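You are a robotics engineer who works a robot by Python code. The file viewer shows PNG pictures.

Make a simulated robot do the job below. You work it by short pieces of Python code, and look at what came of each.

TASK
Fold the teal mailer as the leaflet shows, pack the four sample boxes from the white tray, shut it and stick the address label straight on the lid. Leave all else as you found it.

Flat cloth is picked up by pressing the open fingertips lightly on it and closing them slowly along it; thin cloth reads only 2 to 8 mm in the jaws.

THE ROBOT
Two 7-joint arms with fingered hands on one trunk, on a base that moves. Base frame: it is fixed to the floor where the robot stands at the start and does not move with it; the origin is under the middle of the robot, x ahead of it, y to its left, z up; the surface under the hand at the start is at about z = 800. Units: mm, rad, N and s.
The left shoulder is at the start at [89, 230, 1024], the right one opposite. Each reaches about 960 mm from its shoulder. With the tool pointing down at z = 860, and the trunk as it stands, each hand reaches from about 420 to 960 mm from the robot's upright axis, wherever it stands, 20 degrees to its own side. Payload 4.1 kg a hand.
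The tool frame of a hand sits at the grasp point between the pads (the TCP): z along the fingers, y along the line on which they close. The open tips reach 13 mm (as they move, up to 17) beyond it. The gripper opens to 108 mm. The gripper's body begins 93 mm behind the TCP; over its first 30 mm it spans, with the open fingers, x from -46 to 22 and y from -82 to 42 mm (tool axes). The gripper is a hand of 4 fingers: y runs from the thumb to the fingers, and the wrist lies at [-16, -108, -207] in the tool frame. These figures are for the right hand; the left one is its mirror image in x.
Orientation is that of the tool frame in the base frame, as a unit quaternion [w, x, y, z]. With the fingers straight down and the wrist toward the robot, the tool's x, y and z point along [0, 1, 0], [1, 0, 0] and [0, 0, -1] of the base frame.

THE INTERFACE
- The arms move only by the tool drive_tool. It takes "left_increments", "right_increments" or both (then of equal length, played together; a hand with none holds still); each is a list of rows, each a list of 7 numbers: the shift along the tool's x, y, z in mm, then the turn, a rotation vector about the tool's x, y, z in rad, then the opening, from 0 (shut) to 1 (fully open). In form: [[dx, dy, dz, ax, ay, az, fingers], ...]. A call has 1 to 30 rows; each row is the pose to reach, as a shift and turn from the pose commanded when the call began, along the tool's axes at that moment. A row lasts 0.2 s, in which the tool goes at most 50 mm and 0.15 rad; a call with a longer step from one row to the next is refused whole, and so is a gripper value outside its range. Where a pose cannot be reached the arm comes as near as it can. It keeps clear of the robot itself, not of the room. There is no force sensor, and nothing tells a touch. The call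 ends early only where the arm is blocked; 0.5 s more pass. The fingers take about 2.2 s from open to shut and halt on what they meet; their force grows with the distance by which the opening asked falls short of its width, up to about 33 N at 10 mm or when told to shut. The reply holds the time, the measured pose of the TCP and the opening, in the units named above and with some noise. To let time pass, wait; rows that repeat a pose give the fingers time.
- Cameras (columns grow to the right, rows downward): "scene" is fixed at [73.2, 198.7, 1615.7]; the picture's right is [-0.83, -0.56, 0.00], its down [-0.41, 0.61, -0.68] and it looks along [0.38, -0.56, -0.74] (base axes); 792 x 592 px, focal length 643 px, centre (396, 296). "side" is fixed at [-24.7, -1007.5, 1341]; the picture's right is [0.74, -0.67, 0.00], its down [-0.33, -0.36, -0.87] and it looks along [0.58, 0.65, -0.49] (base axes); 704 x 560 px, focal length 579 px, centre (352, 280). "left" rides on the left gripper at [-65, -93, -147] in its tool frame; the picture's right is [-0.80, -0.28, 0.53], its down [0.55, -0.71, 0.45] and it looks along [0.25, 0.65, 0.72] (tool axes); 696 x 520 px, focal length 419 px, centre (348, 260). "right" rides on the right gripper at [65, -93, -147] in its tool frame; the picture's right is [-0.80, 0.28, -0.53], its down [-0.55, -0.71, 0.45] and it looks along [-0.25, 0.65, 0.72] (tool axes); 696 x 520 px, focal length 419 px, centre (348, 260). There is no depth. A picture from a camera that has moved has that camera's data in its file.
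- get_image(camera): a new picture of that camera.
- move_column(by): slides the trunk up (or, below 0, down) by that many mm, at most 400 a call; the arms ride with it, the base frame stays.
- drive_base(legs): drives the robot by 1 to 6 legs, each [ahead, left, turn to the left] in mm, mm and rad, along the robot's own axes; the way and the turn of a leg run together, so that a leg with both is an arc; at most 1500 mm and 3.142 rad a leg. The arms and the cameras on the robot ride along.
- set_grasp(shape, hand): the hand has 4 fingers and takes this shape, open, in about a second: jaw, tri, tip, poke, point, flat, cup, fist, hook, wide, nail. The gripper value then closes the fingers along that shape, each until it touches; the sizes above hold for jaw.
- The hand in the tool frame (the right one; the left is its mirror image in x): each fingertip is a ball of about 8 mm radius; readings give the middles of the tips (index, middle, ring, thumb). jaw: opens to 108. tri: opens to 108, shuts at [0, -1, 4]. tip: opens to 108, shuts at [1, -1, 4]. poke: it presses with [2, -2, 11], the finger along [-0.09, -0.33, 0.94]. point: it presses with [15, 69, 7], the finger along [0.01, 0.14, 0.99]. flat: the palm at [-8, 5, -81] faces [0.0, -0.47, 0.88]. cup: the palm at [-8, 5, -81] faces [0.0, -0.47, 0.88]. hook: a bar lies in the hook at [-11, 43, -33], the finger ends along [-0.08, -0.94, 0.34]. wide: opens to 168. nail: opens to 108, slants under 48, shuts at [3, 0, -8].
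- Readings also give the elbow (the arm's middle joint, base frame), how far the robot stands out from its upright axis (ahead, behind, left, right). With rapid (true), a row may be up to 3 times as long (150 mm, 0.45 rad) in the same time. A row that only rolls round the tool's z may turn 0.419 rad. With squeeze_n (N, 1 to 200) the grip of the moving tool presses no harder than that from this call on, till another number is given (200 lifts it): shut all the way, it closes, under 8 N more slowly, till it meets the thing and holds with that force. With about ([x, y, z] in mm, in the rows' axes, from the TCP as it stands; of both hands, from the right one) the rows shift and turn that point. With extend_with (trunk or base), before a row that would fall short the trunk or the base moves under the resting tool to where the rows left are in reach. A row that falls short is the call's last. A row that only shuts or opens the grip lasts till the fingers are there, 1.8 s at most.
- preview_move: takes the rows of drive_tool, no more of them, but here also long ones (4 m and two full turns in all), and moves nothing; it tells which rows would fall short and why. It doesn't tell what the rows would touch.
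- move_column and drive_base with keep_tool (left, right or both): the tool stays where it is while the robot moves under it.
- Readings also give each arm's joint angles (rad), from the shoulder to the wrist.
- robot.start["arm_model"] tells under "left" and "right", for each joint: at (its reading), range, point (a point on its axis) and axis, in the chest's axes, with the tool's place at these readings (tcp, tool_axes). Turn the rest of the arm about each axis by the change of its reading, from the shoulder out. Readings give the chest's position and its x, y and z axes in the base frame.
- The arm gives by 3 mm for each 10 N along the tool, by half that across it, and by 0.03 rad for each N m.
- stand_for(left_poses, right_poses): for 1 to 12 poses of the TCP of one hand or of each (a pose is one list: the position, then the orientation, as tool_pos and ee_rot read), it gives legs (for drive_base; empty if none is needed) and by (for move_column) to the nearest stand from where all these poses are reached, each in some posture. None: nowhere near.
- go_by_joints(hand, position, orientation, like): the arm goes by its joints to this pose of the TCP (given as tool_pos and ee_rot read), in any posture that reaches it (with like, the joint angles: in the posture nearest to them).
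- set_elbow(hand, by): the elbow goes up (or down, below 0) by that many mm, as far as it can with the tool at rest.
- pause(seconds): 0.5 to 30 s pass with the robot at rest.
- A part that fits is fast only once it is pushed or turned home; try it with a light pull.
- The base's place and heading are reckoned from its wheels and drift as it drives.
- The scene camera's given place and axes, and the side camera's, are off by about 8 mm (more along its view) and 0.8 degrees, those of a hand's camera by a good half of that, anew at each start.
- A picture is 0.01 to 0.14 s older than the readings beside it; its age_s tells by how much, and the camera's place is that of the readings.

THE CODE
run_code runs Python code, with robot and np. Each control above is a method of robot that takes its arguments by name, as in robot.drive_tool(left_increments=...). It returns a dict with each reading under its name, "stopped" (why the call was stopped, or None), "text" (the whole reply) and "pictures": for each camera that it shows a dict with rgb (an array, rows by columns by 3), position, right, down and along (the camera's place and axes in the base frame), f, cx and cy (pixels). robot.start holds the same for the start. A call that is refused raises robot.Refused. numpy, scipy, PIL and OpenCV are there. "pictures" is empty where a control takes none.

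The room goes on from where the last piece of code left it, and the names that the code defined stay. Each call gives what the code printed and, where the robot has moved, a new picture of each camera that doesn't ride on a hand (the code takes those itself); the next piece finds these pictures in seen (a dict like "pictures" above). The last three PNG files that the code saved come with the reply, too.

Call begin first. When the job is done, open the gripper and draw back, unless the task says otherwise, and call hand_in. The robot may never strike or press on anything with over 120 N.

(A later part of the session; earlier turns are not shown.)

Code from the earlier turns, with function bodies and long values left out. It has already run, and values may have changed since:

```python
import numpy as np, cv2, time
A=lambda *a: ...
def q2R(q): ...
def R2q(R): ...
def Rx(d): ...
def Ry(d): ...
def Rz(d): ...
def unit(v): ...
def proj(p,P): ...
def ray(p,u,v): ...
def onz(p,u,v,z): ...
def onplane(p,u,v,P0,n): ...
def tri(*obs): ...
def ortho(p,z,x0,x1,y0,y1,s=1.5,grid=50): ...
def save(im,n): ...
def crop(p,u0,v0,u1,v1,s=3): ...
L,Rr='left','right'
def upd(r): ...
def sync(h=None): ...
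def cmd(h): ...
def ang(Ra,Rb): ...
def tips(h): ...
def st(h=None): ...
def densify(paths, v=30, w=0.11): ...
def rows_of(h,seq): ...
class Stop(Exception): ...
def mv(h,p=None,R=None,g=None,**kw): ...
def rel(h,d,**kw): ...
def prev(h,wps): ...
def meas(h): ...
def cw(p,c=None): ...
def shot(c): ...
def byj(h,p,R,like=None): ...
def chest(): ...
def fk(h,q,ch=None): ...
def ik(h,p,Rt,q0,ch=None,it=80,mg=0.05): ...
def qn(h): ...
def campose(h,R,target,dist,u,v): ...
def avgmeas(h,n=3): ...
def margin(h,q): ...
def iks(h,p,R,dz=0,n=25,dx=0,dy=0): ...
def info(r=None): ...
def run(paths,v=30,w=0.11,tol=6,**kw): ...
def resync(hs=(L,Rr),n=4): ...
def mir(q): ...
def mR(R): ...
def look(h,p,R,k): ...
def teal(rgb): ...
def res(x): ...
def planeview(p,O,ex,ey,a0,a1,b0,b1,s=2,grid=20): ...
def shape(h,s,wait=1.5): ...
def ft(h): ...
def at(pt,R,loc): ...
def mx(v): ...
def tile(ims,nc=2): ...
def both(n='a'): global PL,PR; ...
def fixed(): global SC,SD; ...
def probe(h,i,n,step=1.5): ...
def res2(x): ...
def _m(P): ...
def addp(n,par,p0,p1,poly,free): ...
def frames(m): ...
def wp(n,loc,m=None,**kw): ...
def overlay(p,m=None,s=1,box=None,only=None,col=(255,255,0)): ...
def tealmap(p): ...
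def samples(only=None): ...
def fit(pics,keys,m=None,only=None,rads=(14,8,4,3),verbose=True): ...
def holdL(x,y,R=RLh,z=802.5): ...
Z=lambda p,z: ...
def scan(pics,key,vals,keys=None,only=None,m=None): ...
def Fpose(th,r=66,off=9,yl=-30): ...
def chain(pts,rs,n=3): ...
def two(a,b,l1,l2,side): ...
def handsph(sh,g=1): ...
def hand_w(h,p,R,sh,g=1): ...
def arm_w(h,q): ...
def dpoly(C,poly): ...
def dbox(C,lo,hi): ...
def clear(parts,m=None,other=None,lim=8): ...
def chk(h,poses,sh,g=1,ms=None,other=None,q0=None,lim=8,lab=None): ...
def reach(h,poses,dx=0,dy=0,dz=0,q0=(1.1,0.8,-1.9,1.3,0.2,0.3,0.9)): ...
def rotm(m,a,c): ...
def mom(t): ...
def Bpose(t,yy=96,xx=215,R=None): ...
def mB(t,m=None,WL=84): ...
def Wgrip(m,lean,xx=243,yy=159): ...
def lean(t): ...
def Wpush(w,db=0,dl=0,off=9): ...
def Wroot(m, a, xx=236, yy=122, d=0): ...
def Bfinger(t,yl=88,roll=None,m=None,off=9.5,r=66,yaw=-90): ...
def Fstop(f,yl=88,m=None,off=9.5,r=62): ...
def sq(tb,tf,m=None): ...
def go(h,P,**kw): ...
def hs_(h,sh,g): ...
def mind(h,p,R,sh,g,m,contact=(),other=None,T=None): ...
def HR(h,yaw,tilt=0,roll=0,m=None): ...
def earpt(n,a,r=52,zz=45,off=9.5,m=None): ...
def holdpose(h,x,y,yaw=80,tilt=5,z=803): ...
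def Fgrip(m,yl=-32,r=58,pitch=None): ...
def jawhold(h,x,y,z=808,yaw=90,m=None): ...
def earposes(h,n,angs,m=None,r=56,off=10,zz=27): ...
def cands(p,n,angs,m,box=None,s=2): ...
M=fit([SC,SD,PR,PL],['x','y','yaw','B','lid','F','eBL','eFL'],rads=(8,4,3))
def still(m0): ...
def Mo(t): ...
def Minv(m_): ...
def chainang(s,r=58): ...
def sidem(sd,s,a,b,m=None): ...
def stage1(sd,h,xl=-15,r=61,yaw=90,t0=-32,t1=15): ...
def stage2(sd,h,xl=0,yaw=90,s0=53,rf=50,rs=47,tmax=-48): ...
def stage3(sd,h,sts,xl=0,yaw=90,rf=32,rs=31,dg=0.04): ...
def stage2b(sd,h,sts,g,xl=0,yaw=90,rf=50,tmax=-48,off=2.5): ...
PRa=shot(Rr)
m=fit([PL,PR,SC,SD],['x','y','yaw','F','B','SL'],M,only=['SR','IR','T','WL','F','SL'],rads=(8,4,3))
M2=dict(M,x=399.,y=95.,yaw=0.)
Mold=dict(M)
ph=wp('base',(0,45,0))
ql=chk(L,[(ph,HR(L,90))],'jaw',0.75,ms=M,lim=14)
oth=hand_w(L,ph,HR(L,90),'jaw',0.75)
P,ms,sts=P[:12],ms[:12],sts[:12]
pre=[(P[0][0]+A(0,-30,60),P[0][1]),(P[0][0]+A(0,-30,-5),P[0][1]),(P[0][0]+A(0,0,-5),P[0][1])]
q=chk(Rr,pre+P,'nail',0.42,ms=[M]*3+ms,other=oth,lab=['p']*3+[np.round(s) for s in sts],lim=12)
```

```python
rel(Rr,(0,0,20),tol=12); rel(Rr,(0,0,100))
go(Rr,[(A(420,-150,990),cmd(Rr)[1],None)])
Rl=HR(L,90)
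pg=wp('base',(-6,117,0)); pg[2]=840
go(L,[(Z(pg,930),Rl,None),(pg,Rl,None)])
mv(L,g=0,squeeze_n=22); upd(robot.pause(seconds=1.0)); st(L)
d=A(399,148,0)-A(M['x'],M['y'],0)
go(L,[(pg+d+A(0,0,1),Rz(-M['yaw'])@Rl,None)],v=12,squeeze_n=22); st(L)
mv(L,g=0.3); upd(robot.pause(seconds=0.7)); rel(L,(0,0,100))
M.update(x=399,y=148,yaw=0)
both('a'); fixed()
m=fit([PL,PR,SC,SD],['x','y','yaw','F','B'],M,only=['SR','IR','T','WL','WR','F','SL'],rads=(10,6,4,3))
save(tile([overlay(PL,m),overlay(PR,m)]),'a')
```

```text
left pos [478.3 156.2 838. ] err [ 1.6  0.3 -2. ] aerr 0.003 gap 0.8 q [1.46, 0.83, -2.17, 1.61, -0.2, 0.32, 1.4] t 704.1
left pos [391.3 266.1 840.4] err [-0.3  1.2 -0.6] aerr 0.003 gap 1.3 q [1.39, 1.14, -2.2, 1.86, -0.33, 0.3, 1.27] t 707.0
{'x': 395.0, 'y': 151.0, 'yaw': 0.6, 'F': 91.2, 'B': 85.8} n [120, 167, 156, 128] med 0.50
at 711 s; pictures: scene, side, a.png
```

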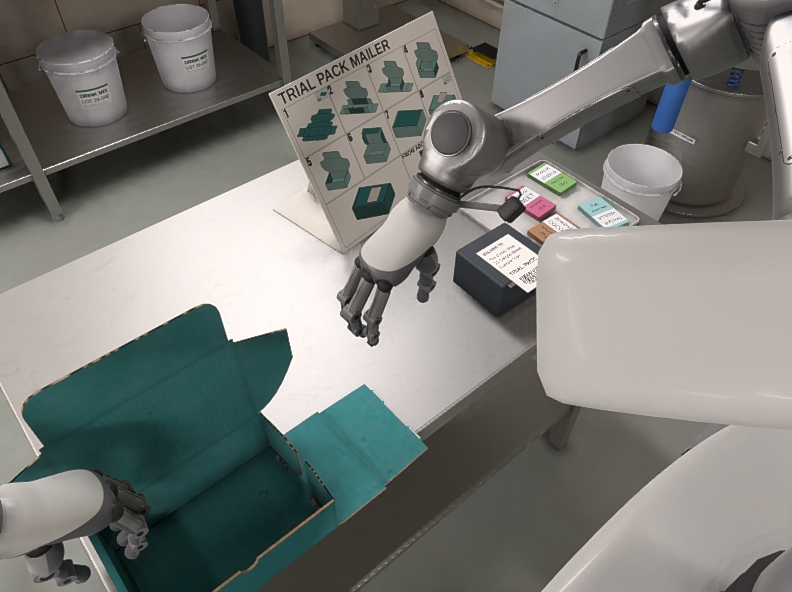

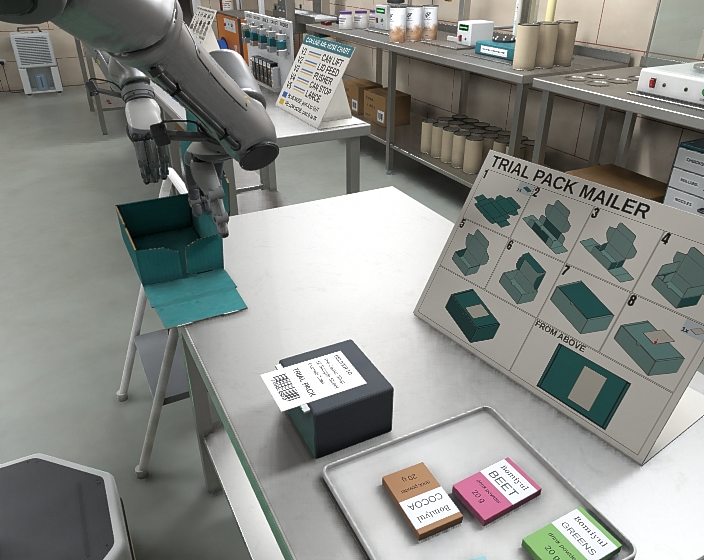

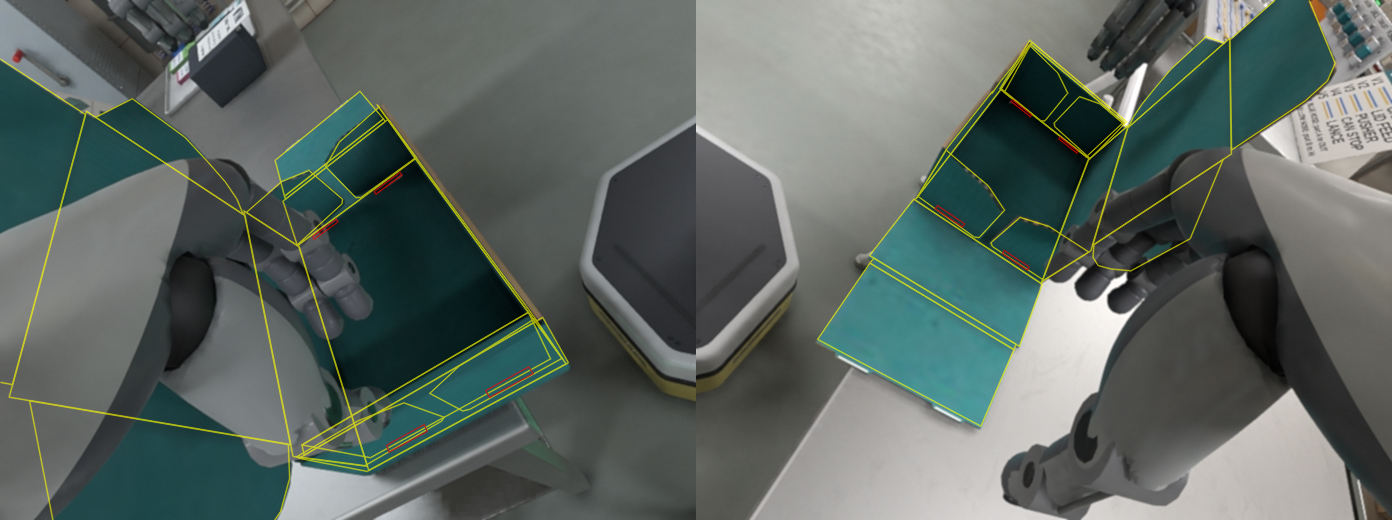

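```python
M.update({k:m[k] for k in ['x','y','yaw','F','B']})
ph=wp('base',(0,39,0)); Rl=HR(L,90)
chk(L,[(Z(ph,940),Rl),(Z(ph,870),Rl),(Z(ph,814),Rl)],'jaw',0.75,ms=M,lim=12)
go(L,[(Z(ph,940),Rl,0.75)]); upd(robot.pause(seconds=1.0))
go(L,[(Z(ph,822),Rl,None)]); go(L,[(Z(ph,807.5),Rl,None)],tol=12); st(L); print(tips(L))
oth=hand_w(L,*meas(L),'jaw',0.75);oth.update(arm_w(L,qn(L)))
P,ms,sts=stage1('R',Rr,xl=-55,t1=-2)
P,ms,sts=P[:12],ms[:12],sts[:12]
pre=[(P[0][0]+A(0,-30,60),P[0][1]),(P[0][0]+A(0,-30,-5),P[0][1]),(P[0][0]+A(0,0,-5),P[0][1])]
q=chk(Rr,pre+P,'nail',0.42,ms=[M]*3+ms,other=oth,lab=['p']*3+[np.round(s) for s in sts],lim=9)
go(Rr,[(pre[0][0]+A(0,0,70),P[0][1],None)])
shape(Rr,'nail',1.0); mv(Rr,g=0.42,squeeze_n=200); upd(robot.pause(seconds=1.0)); print(ft(Rr))
go(Rr,[(p,R,None) for p,R in pre[:2]])
st(Rr); print(tips(Rr)); both('a')
save(tile([overlay(PL,M),overlay(PR,M)]),'a')
```

```text
0 ik0 mg0.27 
1 ik0 mg0.33 t/IL:11 t/NL:11
2 ik0 mg0.38 i/base:1 m/base:1 t/base:2 i/table:4 m/table:4 t/table:4 r/base:5 r/table:8 t/IL:11
left pos [394.2 188.7 815.6] err [-0.4 -1.3  8.1] aerr 0.007 gap 81.5 q [1.37, 0.96, -2.18, 1.82, -0.33, 0.17, 1.37] t 714.7
[[385.  140.3 811.5]
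 [403.9 141.2 813.3]
 [421.9 140.7 814.8]
 [399.7 237.8 812.7]]
p ik0 mg0.67 
p ik0 mg0.83 t/table:5 i/IR:6
p ik0 mg0.80 t/IR:4 t/table:5 i/IR:6 i/NR:9
[0. 0. 0.] ik0 mg0.79 t/IR:-0 t/table:5
[5. 2. 2.] ik0 mg0.74 t/IR:-0 t/table:6
[10.  5.  4.] ik0 mg0.70 t/IR:-0
[17.  8.  7.] ik0 mg0.63 t/IR:-1
[25. 12. 11.] ik0 mg0.55 t/IR:-1
[35. 13. 12.] ik0 mg0.48 t/IR:-1
[45. 14. 13.] ik0 mg0.43 t/IR:-1
[55. 15. 14.] ik0 mg0.40 t/IR:-1
[65. 16. 15.] ik0 mg0.38 t/IR:-1
[75. 18. 16.] ik0 mg0.38 t/IR:-1
[83. 19. 17.] ik0 mg0.39 t/IR:-1
[90. 20. 18.] ik0 mg0.41 t/IR:-1
[[  0.1  30.1  -6.9]
 [-10.1  -3.4 -50.7]
 [-27.2  -7.2 -59.9]
 [ -2.  -30.5  -8.9]]
right pos [ 341.3 -113.   793.2] err [ 0.3  1.7 -1.4] aerr 0.007 gap 46.4 q [0.66, 1.14, -1.59, 1.7, -0.05, 0.66, 0.68] t 723.7
[[ 340.9  -91.1  815.1]
 [ 351.4 -142.7  834.4]
 [ 368.5 -150.7  840.3]
 [ 343.6 -143.5  784.5]]
at 724 s; pictures: scene, side, a.png
```

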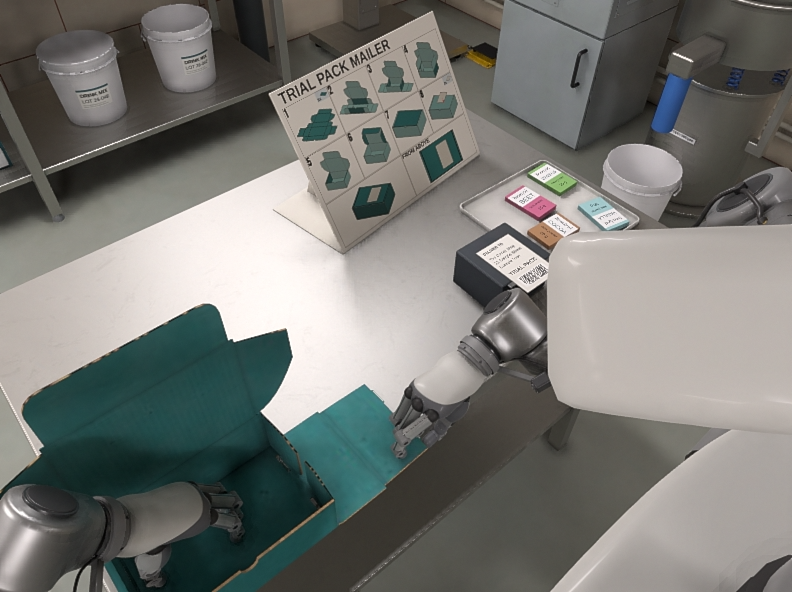

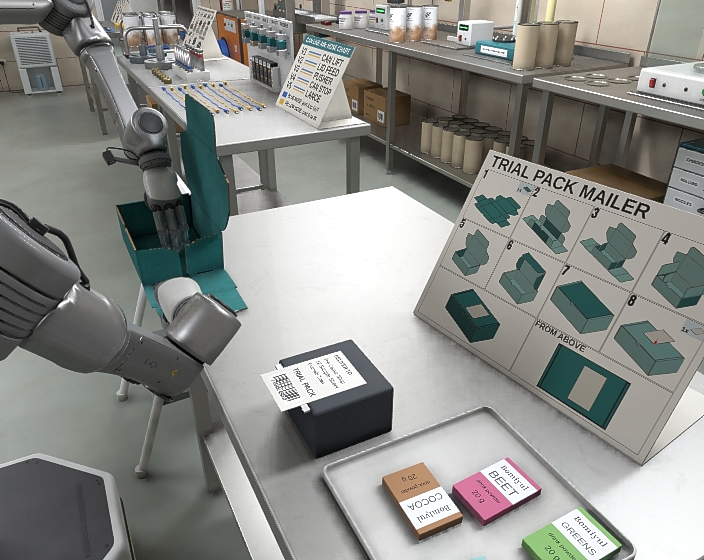

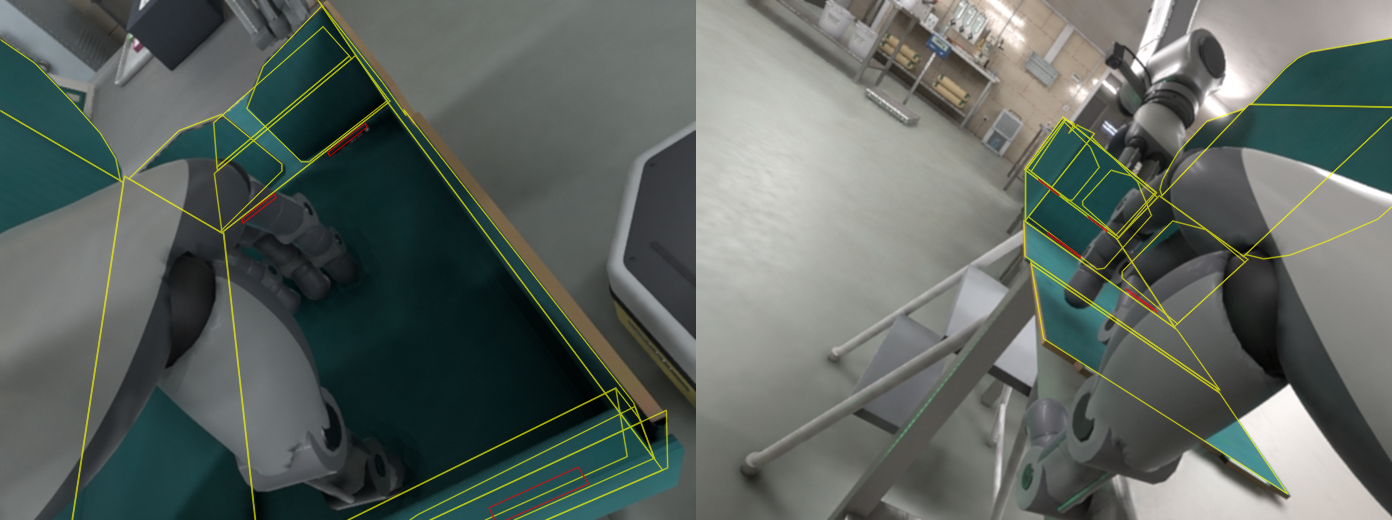

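```python
go(Rr,[(p,R,None) for p,R in pre[2:]+P[:5]]); st(Rr); PRa=shot(Rr)
go(Rr,[(p,R,None) for p,R in P[5:12]]); st(); both('a'); fixed()
save(tile([overlay(PRa,ms[4]),overlay(PR,ms[11]),overlay(PL,ms[11]),overlay(SC,ms[11],2,(100,330,448,590))]),'a')
```

```text
right pos [342.5 -61.4 881. ] err [ 1.7  1.5 -1.1] aerr 0.004 gap 47.3 q [0.88, 1.21, -1.66, 1.99, -0.14, 0.4, 0.93] t 725.4
left pos [395.  189.1 815. ] err [ 0.4 -0.9  7.5] aerr 0.010 gap 78.4 q [1.37, 0.96, -2.17, 1.82, -0.33, 0.17, 1.37] t 727.2
right pos [338.1  96.2 933.1] err [-1.   2.  -1.1] aerr 0.006 gap 47.9 q [1.61, 0.77, -2.13, 2.13, -0.07, -0.13, 1.42] t 727.2
at 727 s; pictures: scene, side, a.png
```

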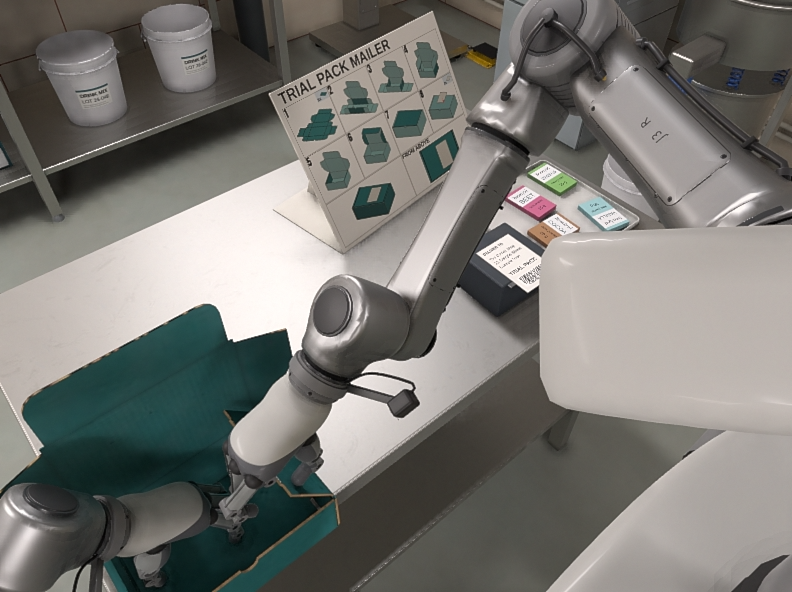

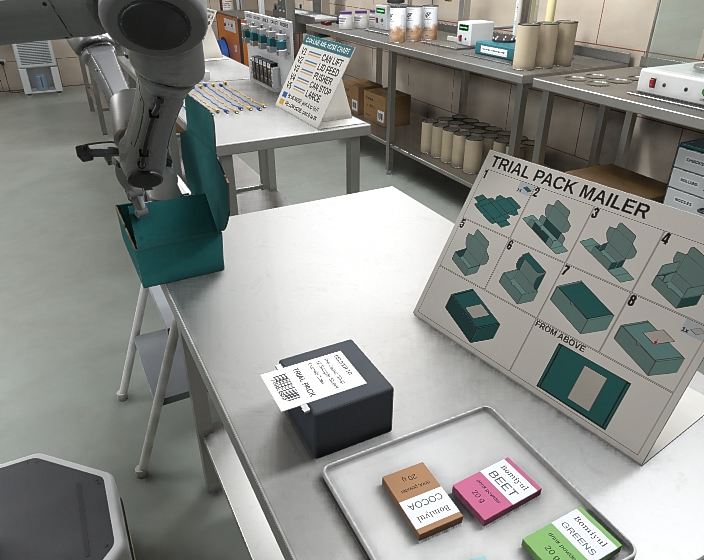

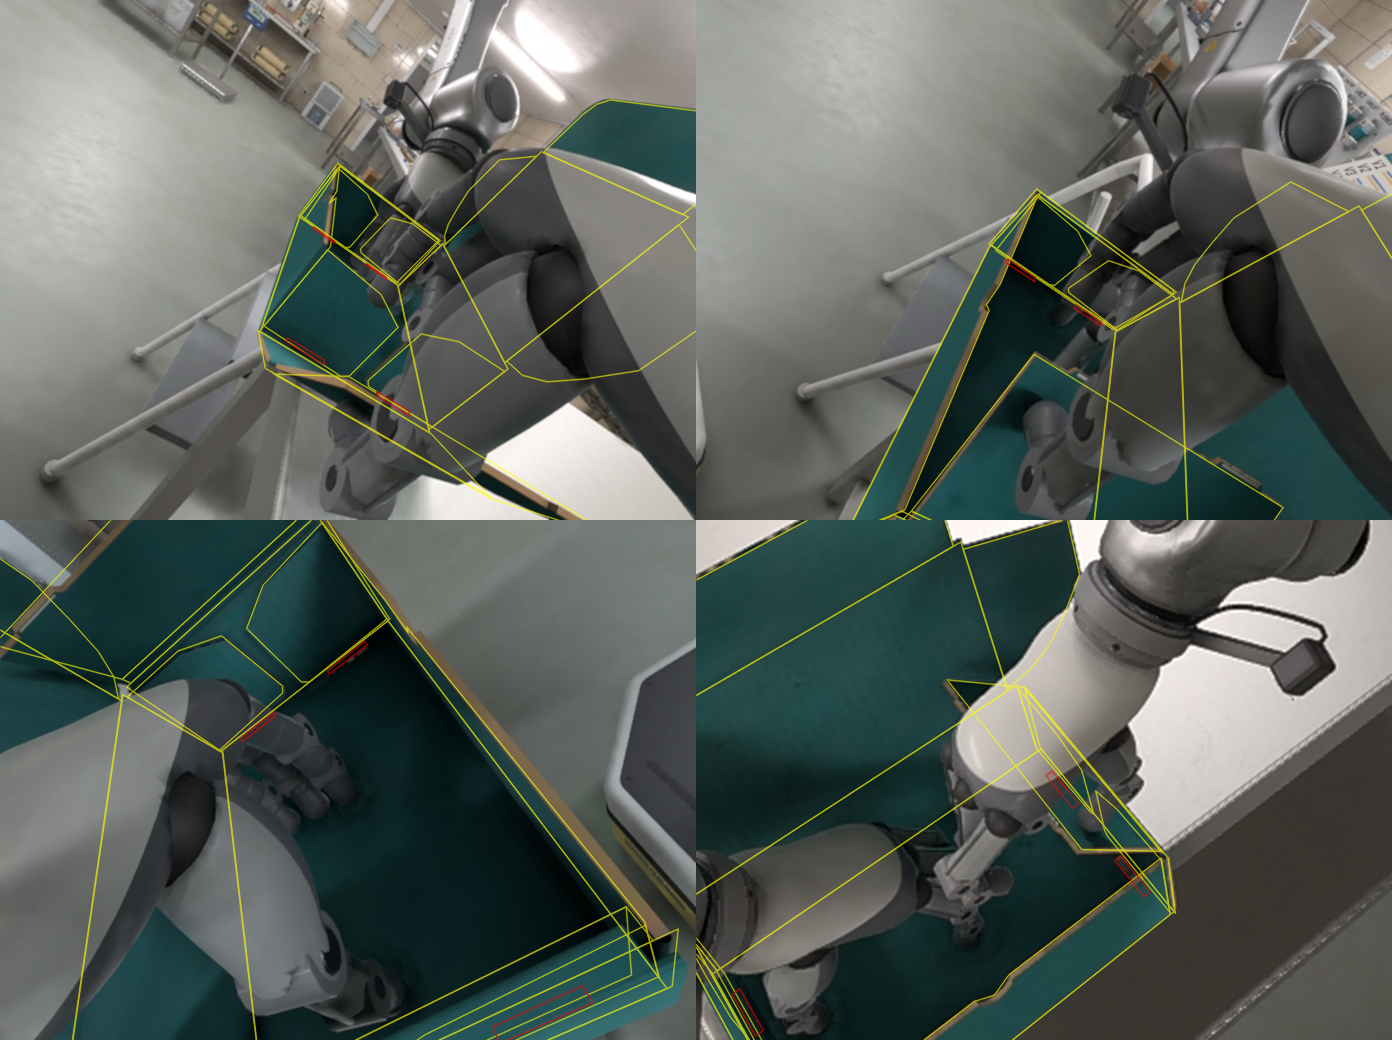

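```python
go(Rr,[(p,R,None) for p,R in P[10:4:-1]])
rel(Rr,(0,-28,36)); rel(Rr,(0,-5,30))
both('a'); fixed()
M.update(SR=53,NR=0,IR=0,eFR=90,eBR=90)
m=fit([PL,PR,SC,SD],['SR','NR','x','y','yaw'],M,only=['SR','IR','T','WR','F','SL'],rads=(14,8,4,3))
M.update({k:m[k] for k in ['x','y','yaw','SR']})
sts=[(45,0,0),(53,0,0),(62,6,6),(71,11,10),(80,15,14),(89,20,18),(90,27,25),(90,34,32),(89,42,40),(89,46,44),(89,50,48),(89.5,54,52),(90,58,56)]
P,ms=stage2b('R',Rr,sts,0.55,xl=0,tmax=-45)
pre=[(P[0][0]+A(0,-15,80),P[0][1],.55),(P[0][0]+A(0,-10,0),P[0][1],.55)]
q=chk(Rr,pre+P,'jaw',0.55,ms=[M]*2+ms,other=oth,lab=['p']*2+sts,lim=14)
print([(np.round(p[0]),round(np.degrees(np.arcsin(p[1][2,1])))) for p in P])
print([clear(oth,sidem('R',91,a,a),lim=30) for a in (55,)])
save(tile([overlay(PL,m),overlay(PR,m)]),'a')
```

```text
{'SR': 51.2, 'NR': 1.5, 'x': 395.5, 'y': 150.6, 'yaw': 0.5} n [65, 31, 134, 122] med 0.58
p ik0 mg0.72 
p ik0 mg0.90 fore/disp:1 w6/disp:6
(45, 0, 0) ik0 mg0.88 m/IR:-8 r/IR:-8 i/IR:-8 fore/disp:9
(53, 0, 0) ik0 mg0.84 i/IR:-5 m/IR:-5 r/IR:-5
(62, 6, 6) ik0 mg0.77 i/IR:-0 m/IR:-0 r/IR:-0
(71, 11, 10) ik0 mg0.72 i/IR:0 m/IR:0 r/IR:3
(80, 15, 14) ik0 mg0.70 i/IR:0 m/IR:0 r/IR:4
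(89, 20, 18) ik0 mg0.70 m/IR:0 i/IR:0 r/IR:4
(90, 27, 25) ik0 mg0.71 m/IR:0 i/IR:0 r/IR:4 t/SR:8 t/NR:10 t/eFR:13
(90, 34, 32) ik0 mg0.70 i/IR:0 m/IR:0 t/SR:2 r/IR:4 t/eFR:6 t/NR:9 t/eBR:10
(89, 42, 40) ik0 mg0.66 i/IR:0 m/IR:0 t/SR:2 r/IR:4 t/eFR:7 t/eBR:11 t/NR:12
(89, 46, 44) ik0 mg0.65 i/IR:0 m/IR:0 t/SR:2 r/IR:4 t/eFR:6 t/eBR:11
(89, 50, 48) ik0 mg0.65 i/IR:0 m/IR:0 t/SR:2 r/IR:4 t/eFR:6 t/eBR:10
(89.5, 54, 52) ik0 mg0.67 m/IR:0 i/IR:0 t/SR:2 r/IR:3 t/eFR:6 t/eBR:10
(90, 58, 56) ik0 mg0.69 m/IR:0 i/IR:0 t/SR:2 r/IR:3 t/eFR:5 t/eBR:9
[(array([ 391., -101.,  865.]), 45), (array([391., -87., 879.]), 45), (array([390., -61., 897.]), 45), (array([390., -33., 908.]), 45), (array([390.,  -4., 911.]), 45), (array([390.,  25., 907.]), 45), (array([389.,  38., 899.]), 45), (array([389.,  45., 891.]), 41), (array([389.,  48., 884.]), 33), (array([389.,  49., 879.]), 30), (array([389.,  50., 872.]), 28), (array([389.,  50., 865.]), 27), (array([389.,  50., 856.]), 28)]
['t/base:3 i/base:3 m/base:3 t/table:6 i/table:6 m/table:6 r/base:7 r/table:10 t/IL:11 t/NL:13 t/eFL:14 t/eBL:16 t/SL:17 r/IR:23 m/IR:23 i/IR:23 palm/WL:23 w6/T:24 w6/lid:28 palm/lid:29']
at 731 s; pictures: scene, side, a.png
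```

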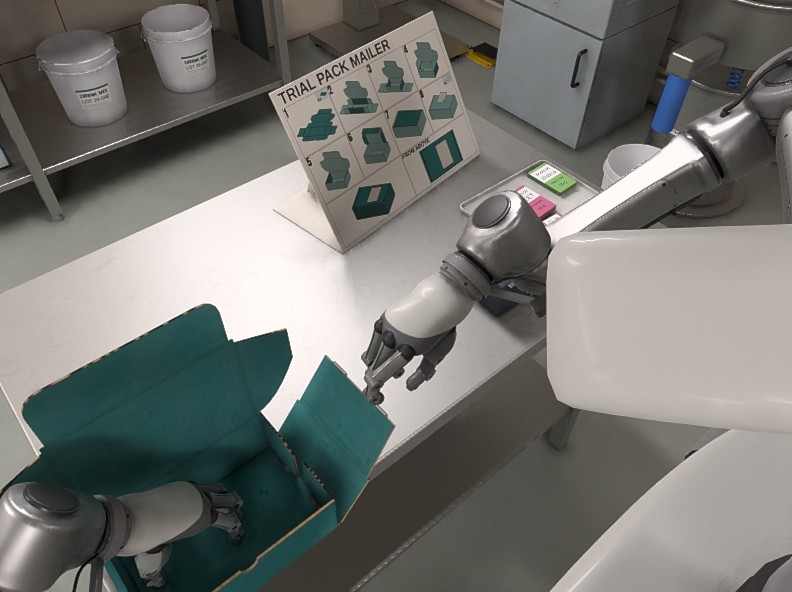

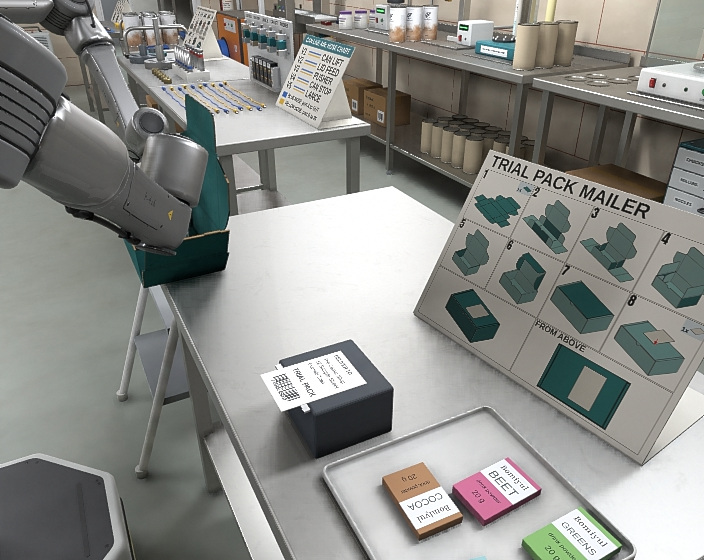

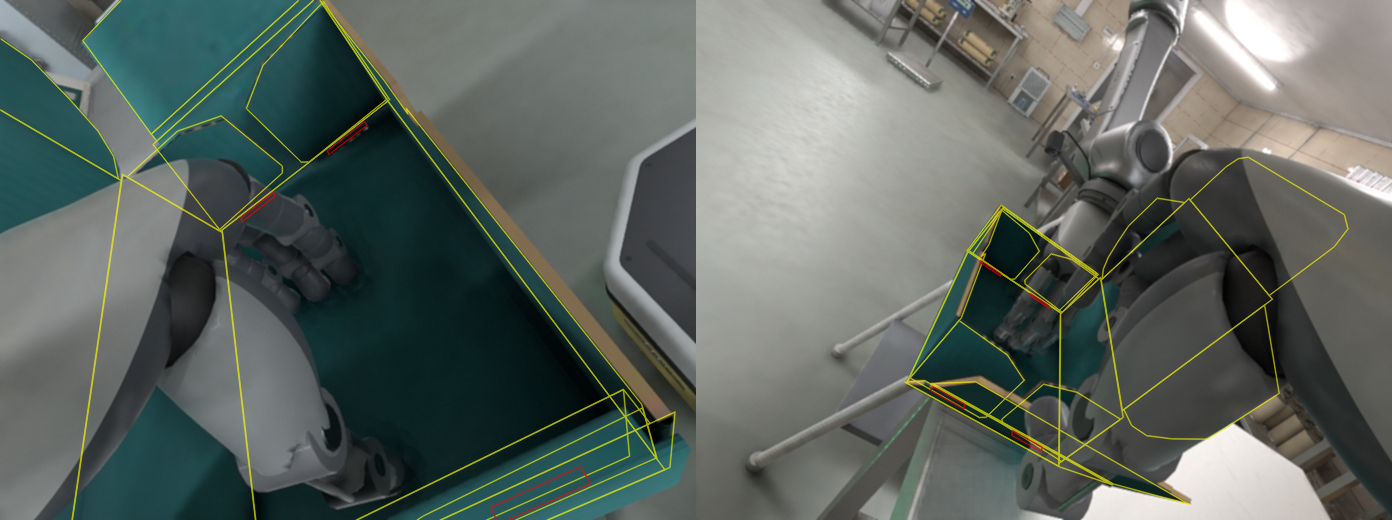

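```python
Rs=Rz(-15)@P[1][1]
pre=[(P[1][0]+A(-20,-32,80),Rs,.55),(P[1][0]+A(-20,-28,2),Rs,.55),(P[1][0]+A(-20,-5,0),Rs,.55),(P[2][0]+A(-12,0,0),Rz(-8)@P[2][1],.55)]
q=chk(Rr,pre,'jaw',0.55,ms=[M]*3+[ms[2]],other=oth,lim=30)
go(Rr,[(pre[0][0]+A(0,0,20),Rs,None)])
shape(Rr,'jaw',1.0); mv(Rr,g=0.55); upd(robot.pause(seconds=1.0)); print(ft(Rr))
go(Rr,pre+P[3:6],tol=8); st(); PRa=shot(Rr)
go(Rr,P[6:10],tol=8); st(); print(ft(Rr))
both('a'); fixed()
save(tile([overlay(PRa,ms[5]),overlay(PR,ms[9]),PL['rgb'],overlay(SC,ms[9],2,(100,330,448,590))]),'a')
```

```text
0 ik0 mg0.44 
1 ik0 mg0.60 i/IR:10 m/IR:15 r/IR:19
2 ik0 mg0.58 i/IR:-8 m/IR:-4 r/IR:0
3 ik0 mg0.62 i/IR:-1 m/IR:1 r/IR:4
[[  9.   36.7   4.8]
 [ -9.9  37.2   3.9]
 [-27.7  37.9   0. ]
 [ -4.1 -36.3   2.9]]
left pos [395.6 189.6 814.8] err [ 1.  -0.4  7.3] aerr 0.008 gap 78.5 q [1.37, 0.96, -2.17, 1.82, -0.33, 0.17, 1.36] t 740.0
right pos [390.1  25.  907. ] err [0.5 0.4 0.2] aerr 0.005 gap 58.3 q [0.8, 0.98, -1.5, 1.83, 0.12, 0.54, 0.74] t 740.0
left pos [395.6 189.7 814.8] err [ 0.9 -0.3  7.3] aerr 0.009 gap 78.5 q [1.37, 0.96, -2.17, 1.82, -0.33, 0.17, 1.36] t 741.5
right pos [391.2  50.5 878.8] err [1.8 1.6 0.2] aerr 0.007 gap 59.9 q [1.0, 0.94, -1.69, 1.88, 0.04, 0.27, 0.89] t 741.5
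[[  8.3  37.7   4.5]
 [-10.2  37.7   4.2]
 [-27.7  37.9   0. ]
 [ -4.1 -36.3   2.9]]
at 741 s; pictures: scene, side, a.png
```

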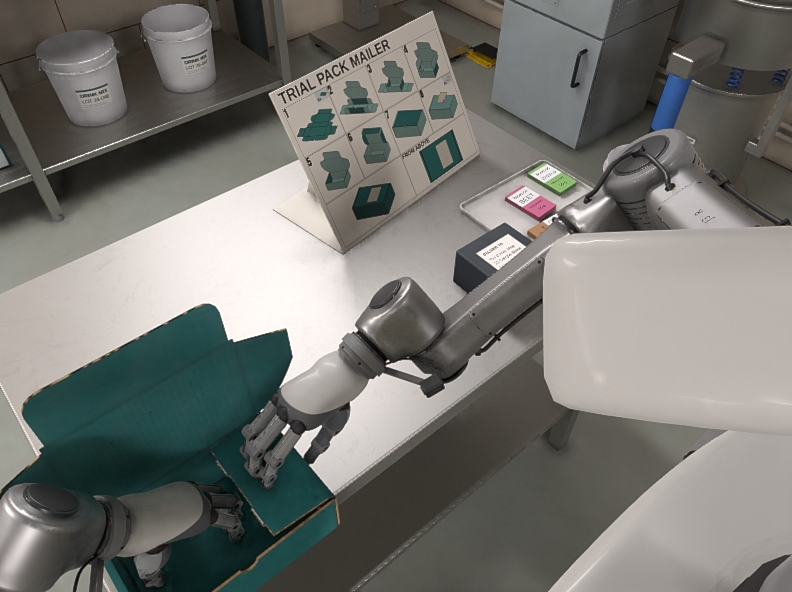

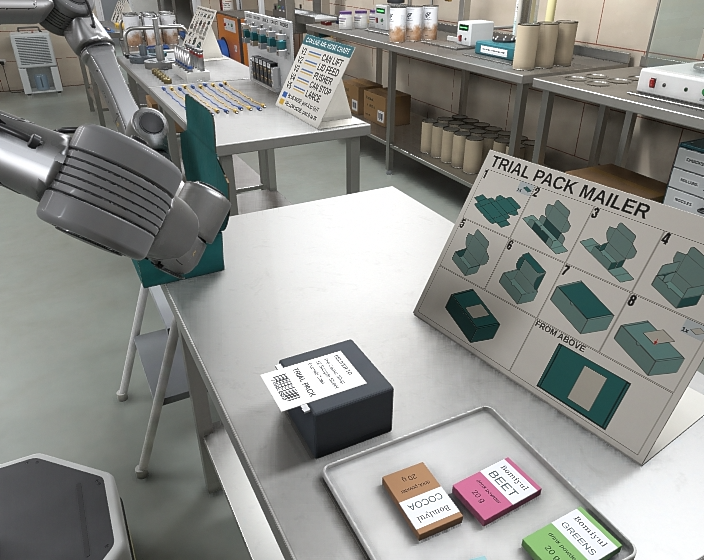

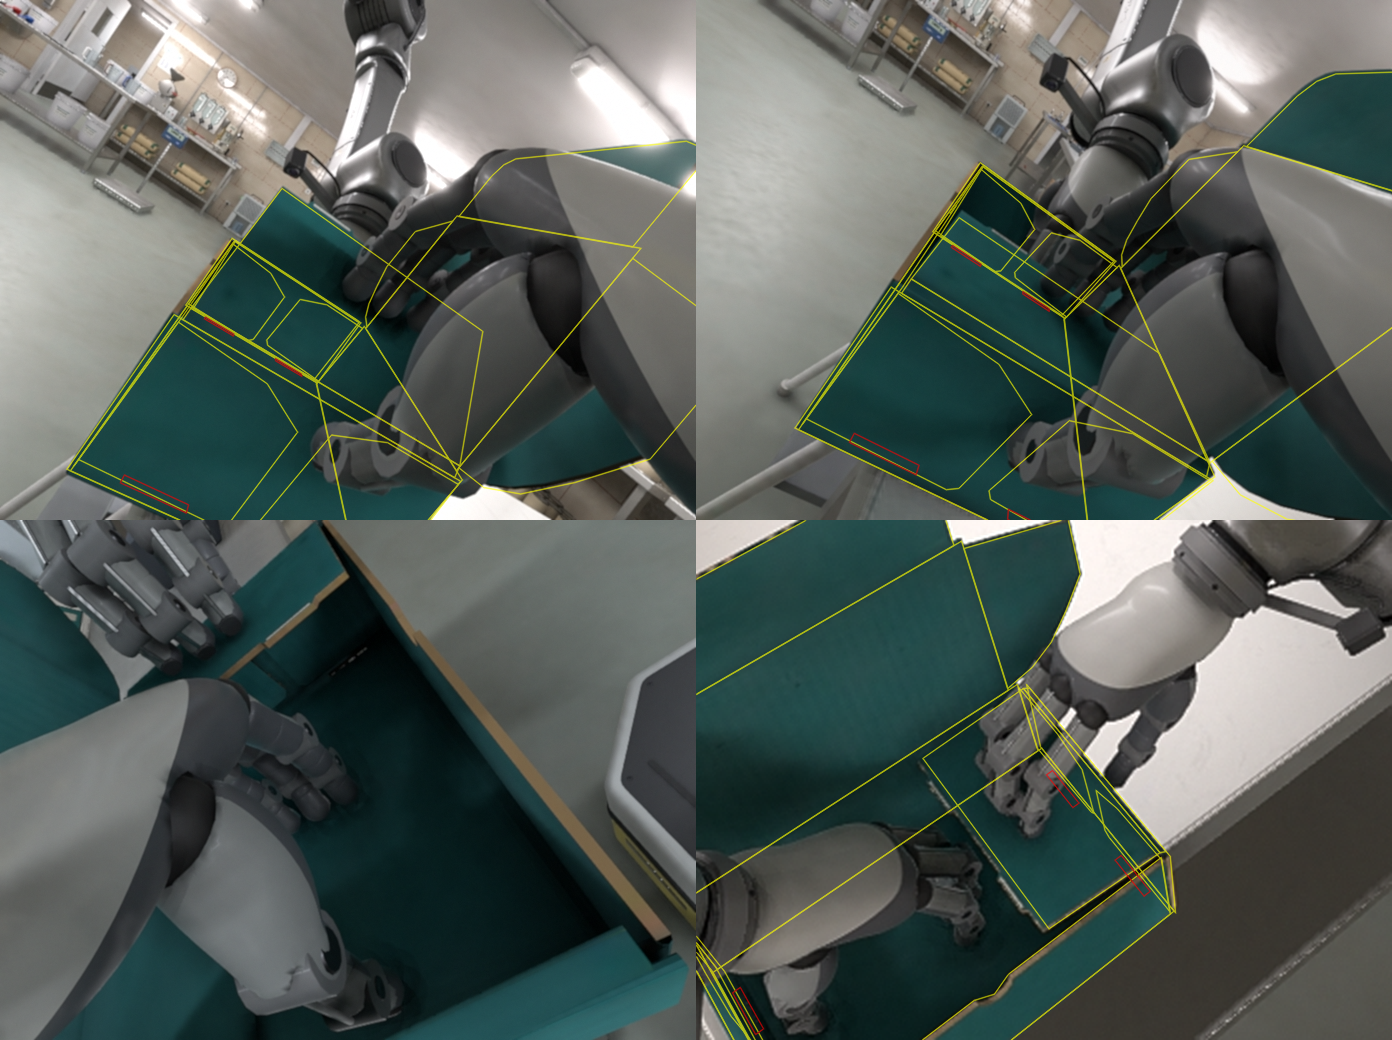

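```python
go(Rr,P[10:],tol=6,v=10); st(Rr)
sts=[(90,63,61),(90,68,66),(90,74,72),(90,80,78),(90,85,84),(90,90,90)]
P3,ms3=stage3('R',Rr,sts,xl=-5,rf=50,rs=47,dg=0.0)
go(Rr,P3[:3],w=0.05,tol=8,squeeze_n=10); st(Rr); print(ft(Rr)); PLa=shot(L)
go(Rr,P3[3:5],w=0.05,tol=8,squeeze_n=10); st(); print(ft(Rr),tips(Rr))
both('a'); fixed()
save(tile([PLa['rgb'],PL['rgb'],overlay(PR,ms3[4]),crop(SC,100,330,448,590,2)]),'a')
```

```text
right pos [389.8  51.8 857.4] err [0.4 1.4 0.9] aerr 0.006 gap 59.9 q [1.0, 0.9, -1.71, 1.84, 0.03, 0.26, 0.88] t 742.6
right pos [391.1  47.1 842.5] err [-0.3  1.2  1.3] aerr 0.005 gap 40.5 q [1.25, 0.85, -1.97, 1.88, 0.03, 0.09, 1.03] t 744.3
[[  9.   27.1   4.5]
 [ -9.6  28.3   4.3]
 [-27.3  28.9  -0.4]
 [ -2.7 -24.7   2.2]]
left pos [395.2 188.8 814.9] err [ 0.6 -1.2  7.4] aerr 0.010 gap 78.4 q [1.37, 0.96, -2.17, 1.82, -0.33, 0.17, 1.37] t 746.4
right pos [393.   40.7 838. ] err [1.6 2.5 2.8] aerr 0.005 gap 28.4 q [1.51, 0.73, -2.22, 1.91, 0.11, -0.02, 1.15] t 746.4
[[  9.   19.9   2.7]
 [-10.1  21.    3.6]
 [-26.6  24.6  -1. ]
 [ -0.4 -16.8   1.2]] [[383.9  60.6 835.5]
 [403.   61.8 834.5]
 [419.5  65.5 839.1]
 [393.5  23.9 836.7]]
at 746 s; pictures: scene, side, a.png
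```

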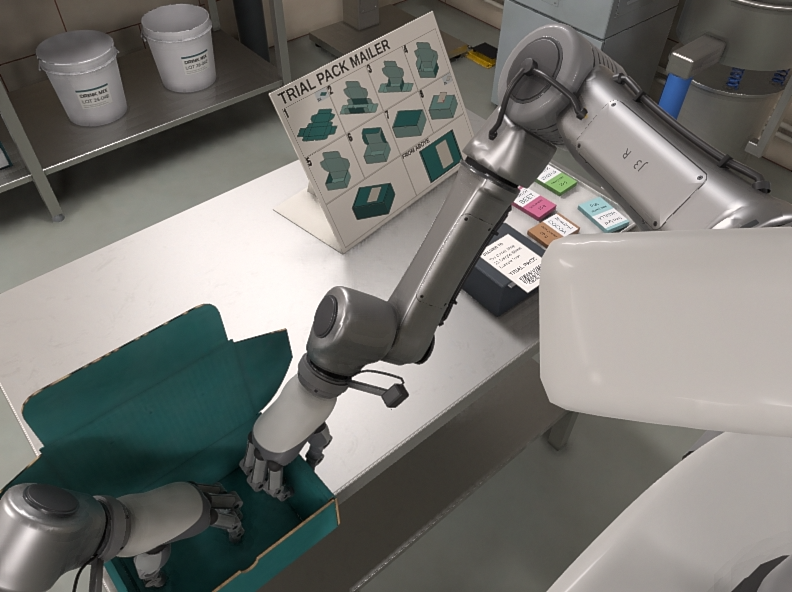

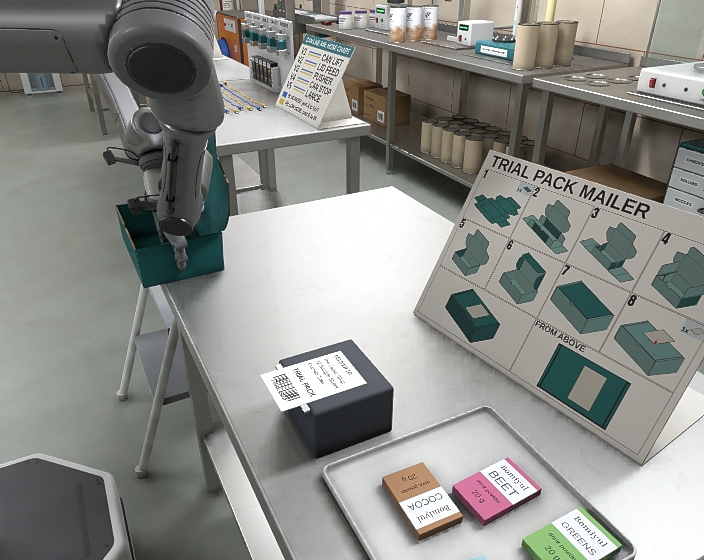

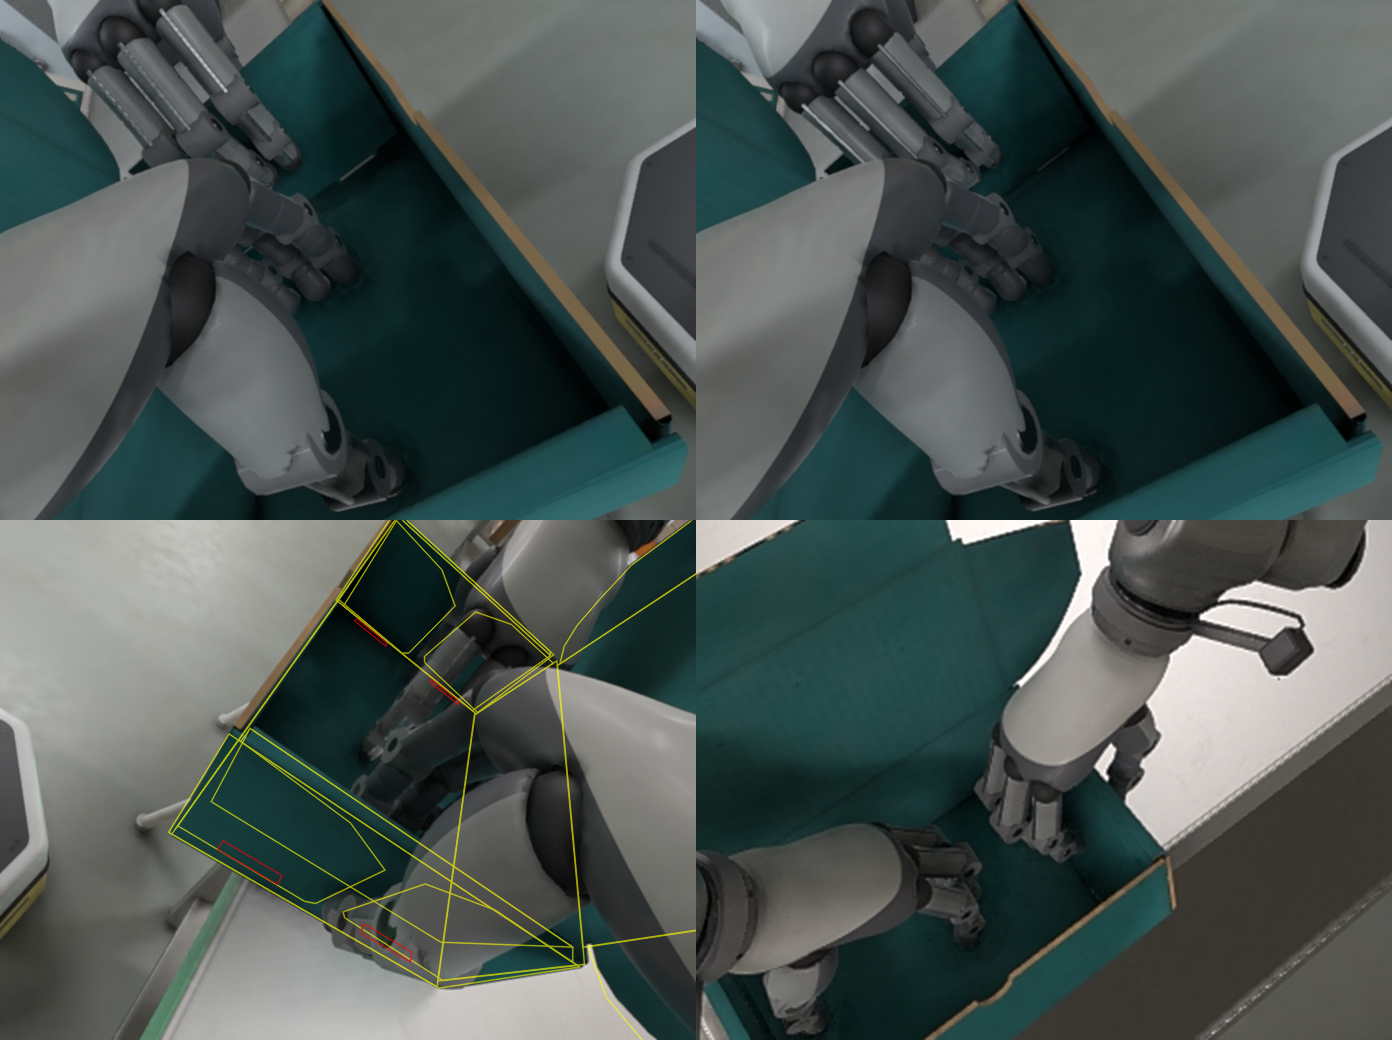

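```python
go(Rr,[(Z(P3[5][0],838.5)+A(0,1,0),P3[5][1],0.0)],tol=8,squeeze_n=200); upd(robot.pause(seconds=1.5)); st(); print(ft(Rr),tips(Rr))
both('a'); fixed()
save(tile([crop(PL,100,0,450,260,2),PR['rgb']]),'a')
```

```text
left pos [395.2 188.7 814.9] err [ 0.6 -1.3  7.4] aerr 0.009 gap 78.3 q [1.37, 0.96, -2.17, 1.82, -0.33, 0.17, 1.36] t 748.7
right pos [393.4  35.8 836.4] err [ 1.8  1.3 -2.1] aerr 0.007 gap 14.8 q [1.52, 0.73, -2.23, 1.92, 0.11, -0.03, 1.15] t 748.7
[[  9.9  11.2   1.3]
 [ -8.5  12.    1.5]
 [-27.2  13.3  -2.4]
 [  1.1  -8.4  -0.2]] [[383.4  47.  835.1]
 [401.8  47.9 835. ]
 [420.5  49.3 839. ]
 [392.3  27.4 836.6]]
at 749 s; pictures: scene, side, a.png
```

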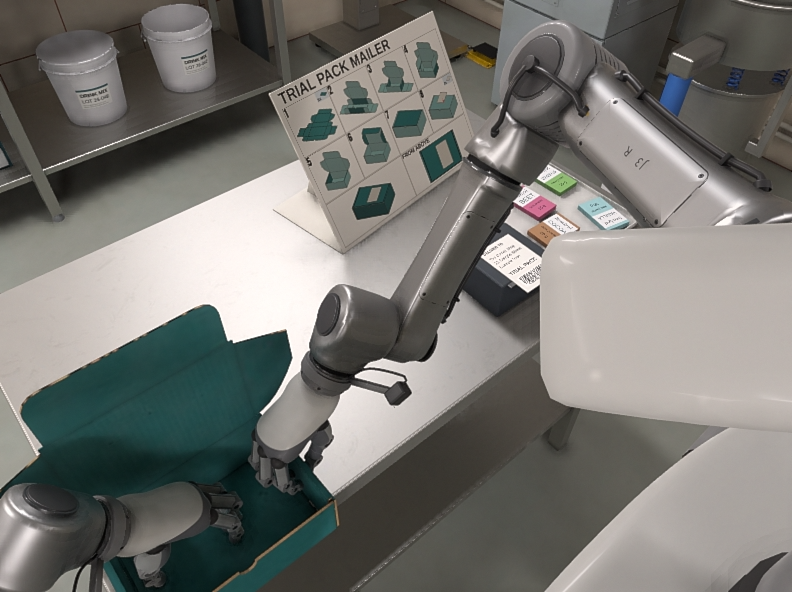

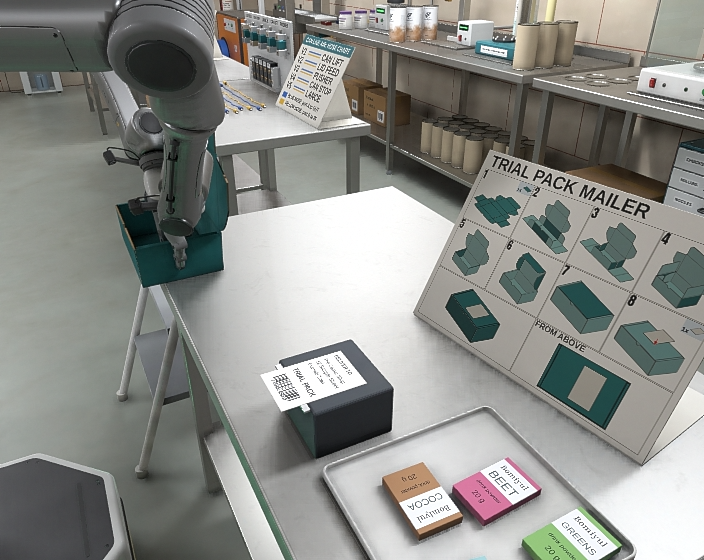

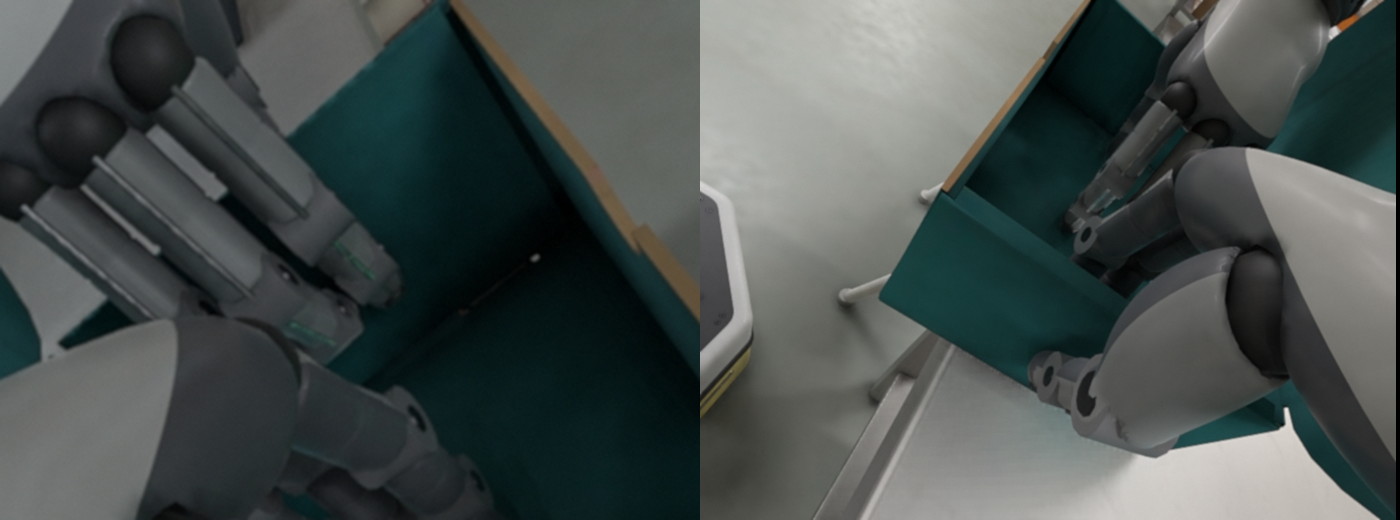

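```python
M.update(SR=90,NR=90,IR=90)
rel(L,(0,0,20),tol=12); rel(L,(0,0,110))
go(L,[(A(380,300,1000),cmd(L)[1],None)])
d=A(490,-20,0)-A(M['x'],M['y'],0)
p0,R0=meas(Rr)[0],cmd(Rr)[1]
go(Rr,[(p0+A(60,0,0.5),R0,None),(p0+d+A(0,0,.5),Rz(-M['yaw'])@R0,None)],v=12,squeeze_n=25); st(Rr)
mv(Rr,g=0.3); upd(robot.pause(seconds=0.7)); rel(Rr,(0,0,110))
M.update(x=490,y=-20,yaw=0)
both('a'); fixed()
m=fit([PL,PR,SC,SD],['x','y','yaw','F','B','SR','SL'],M,only=['SR','T','WL','WR','F','SL'],rads=(10,6,4,3))
save(tile([overlay(PL,m),overlay(PR,m)]),'a')
```

```text
right pos [ 486.7 -134.2  838.3] err [-0.1  0.5 -0.6] aerr 0.002 gap 10.0 q [1.51, 0.94, -2.34, 1.61, 0.11, 0.44, 0.99] t 759.1
{'x': 500.7, 'y': -17.1, 'yaw': -4.9, 'F': 85.7, 'B': 86.2, 'SR': 89.8, 'SL': 88.3} n [78, 56, 137, 82] med 0.52
at 763 s; pictures: scene, side, a.png
```

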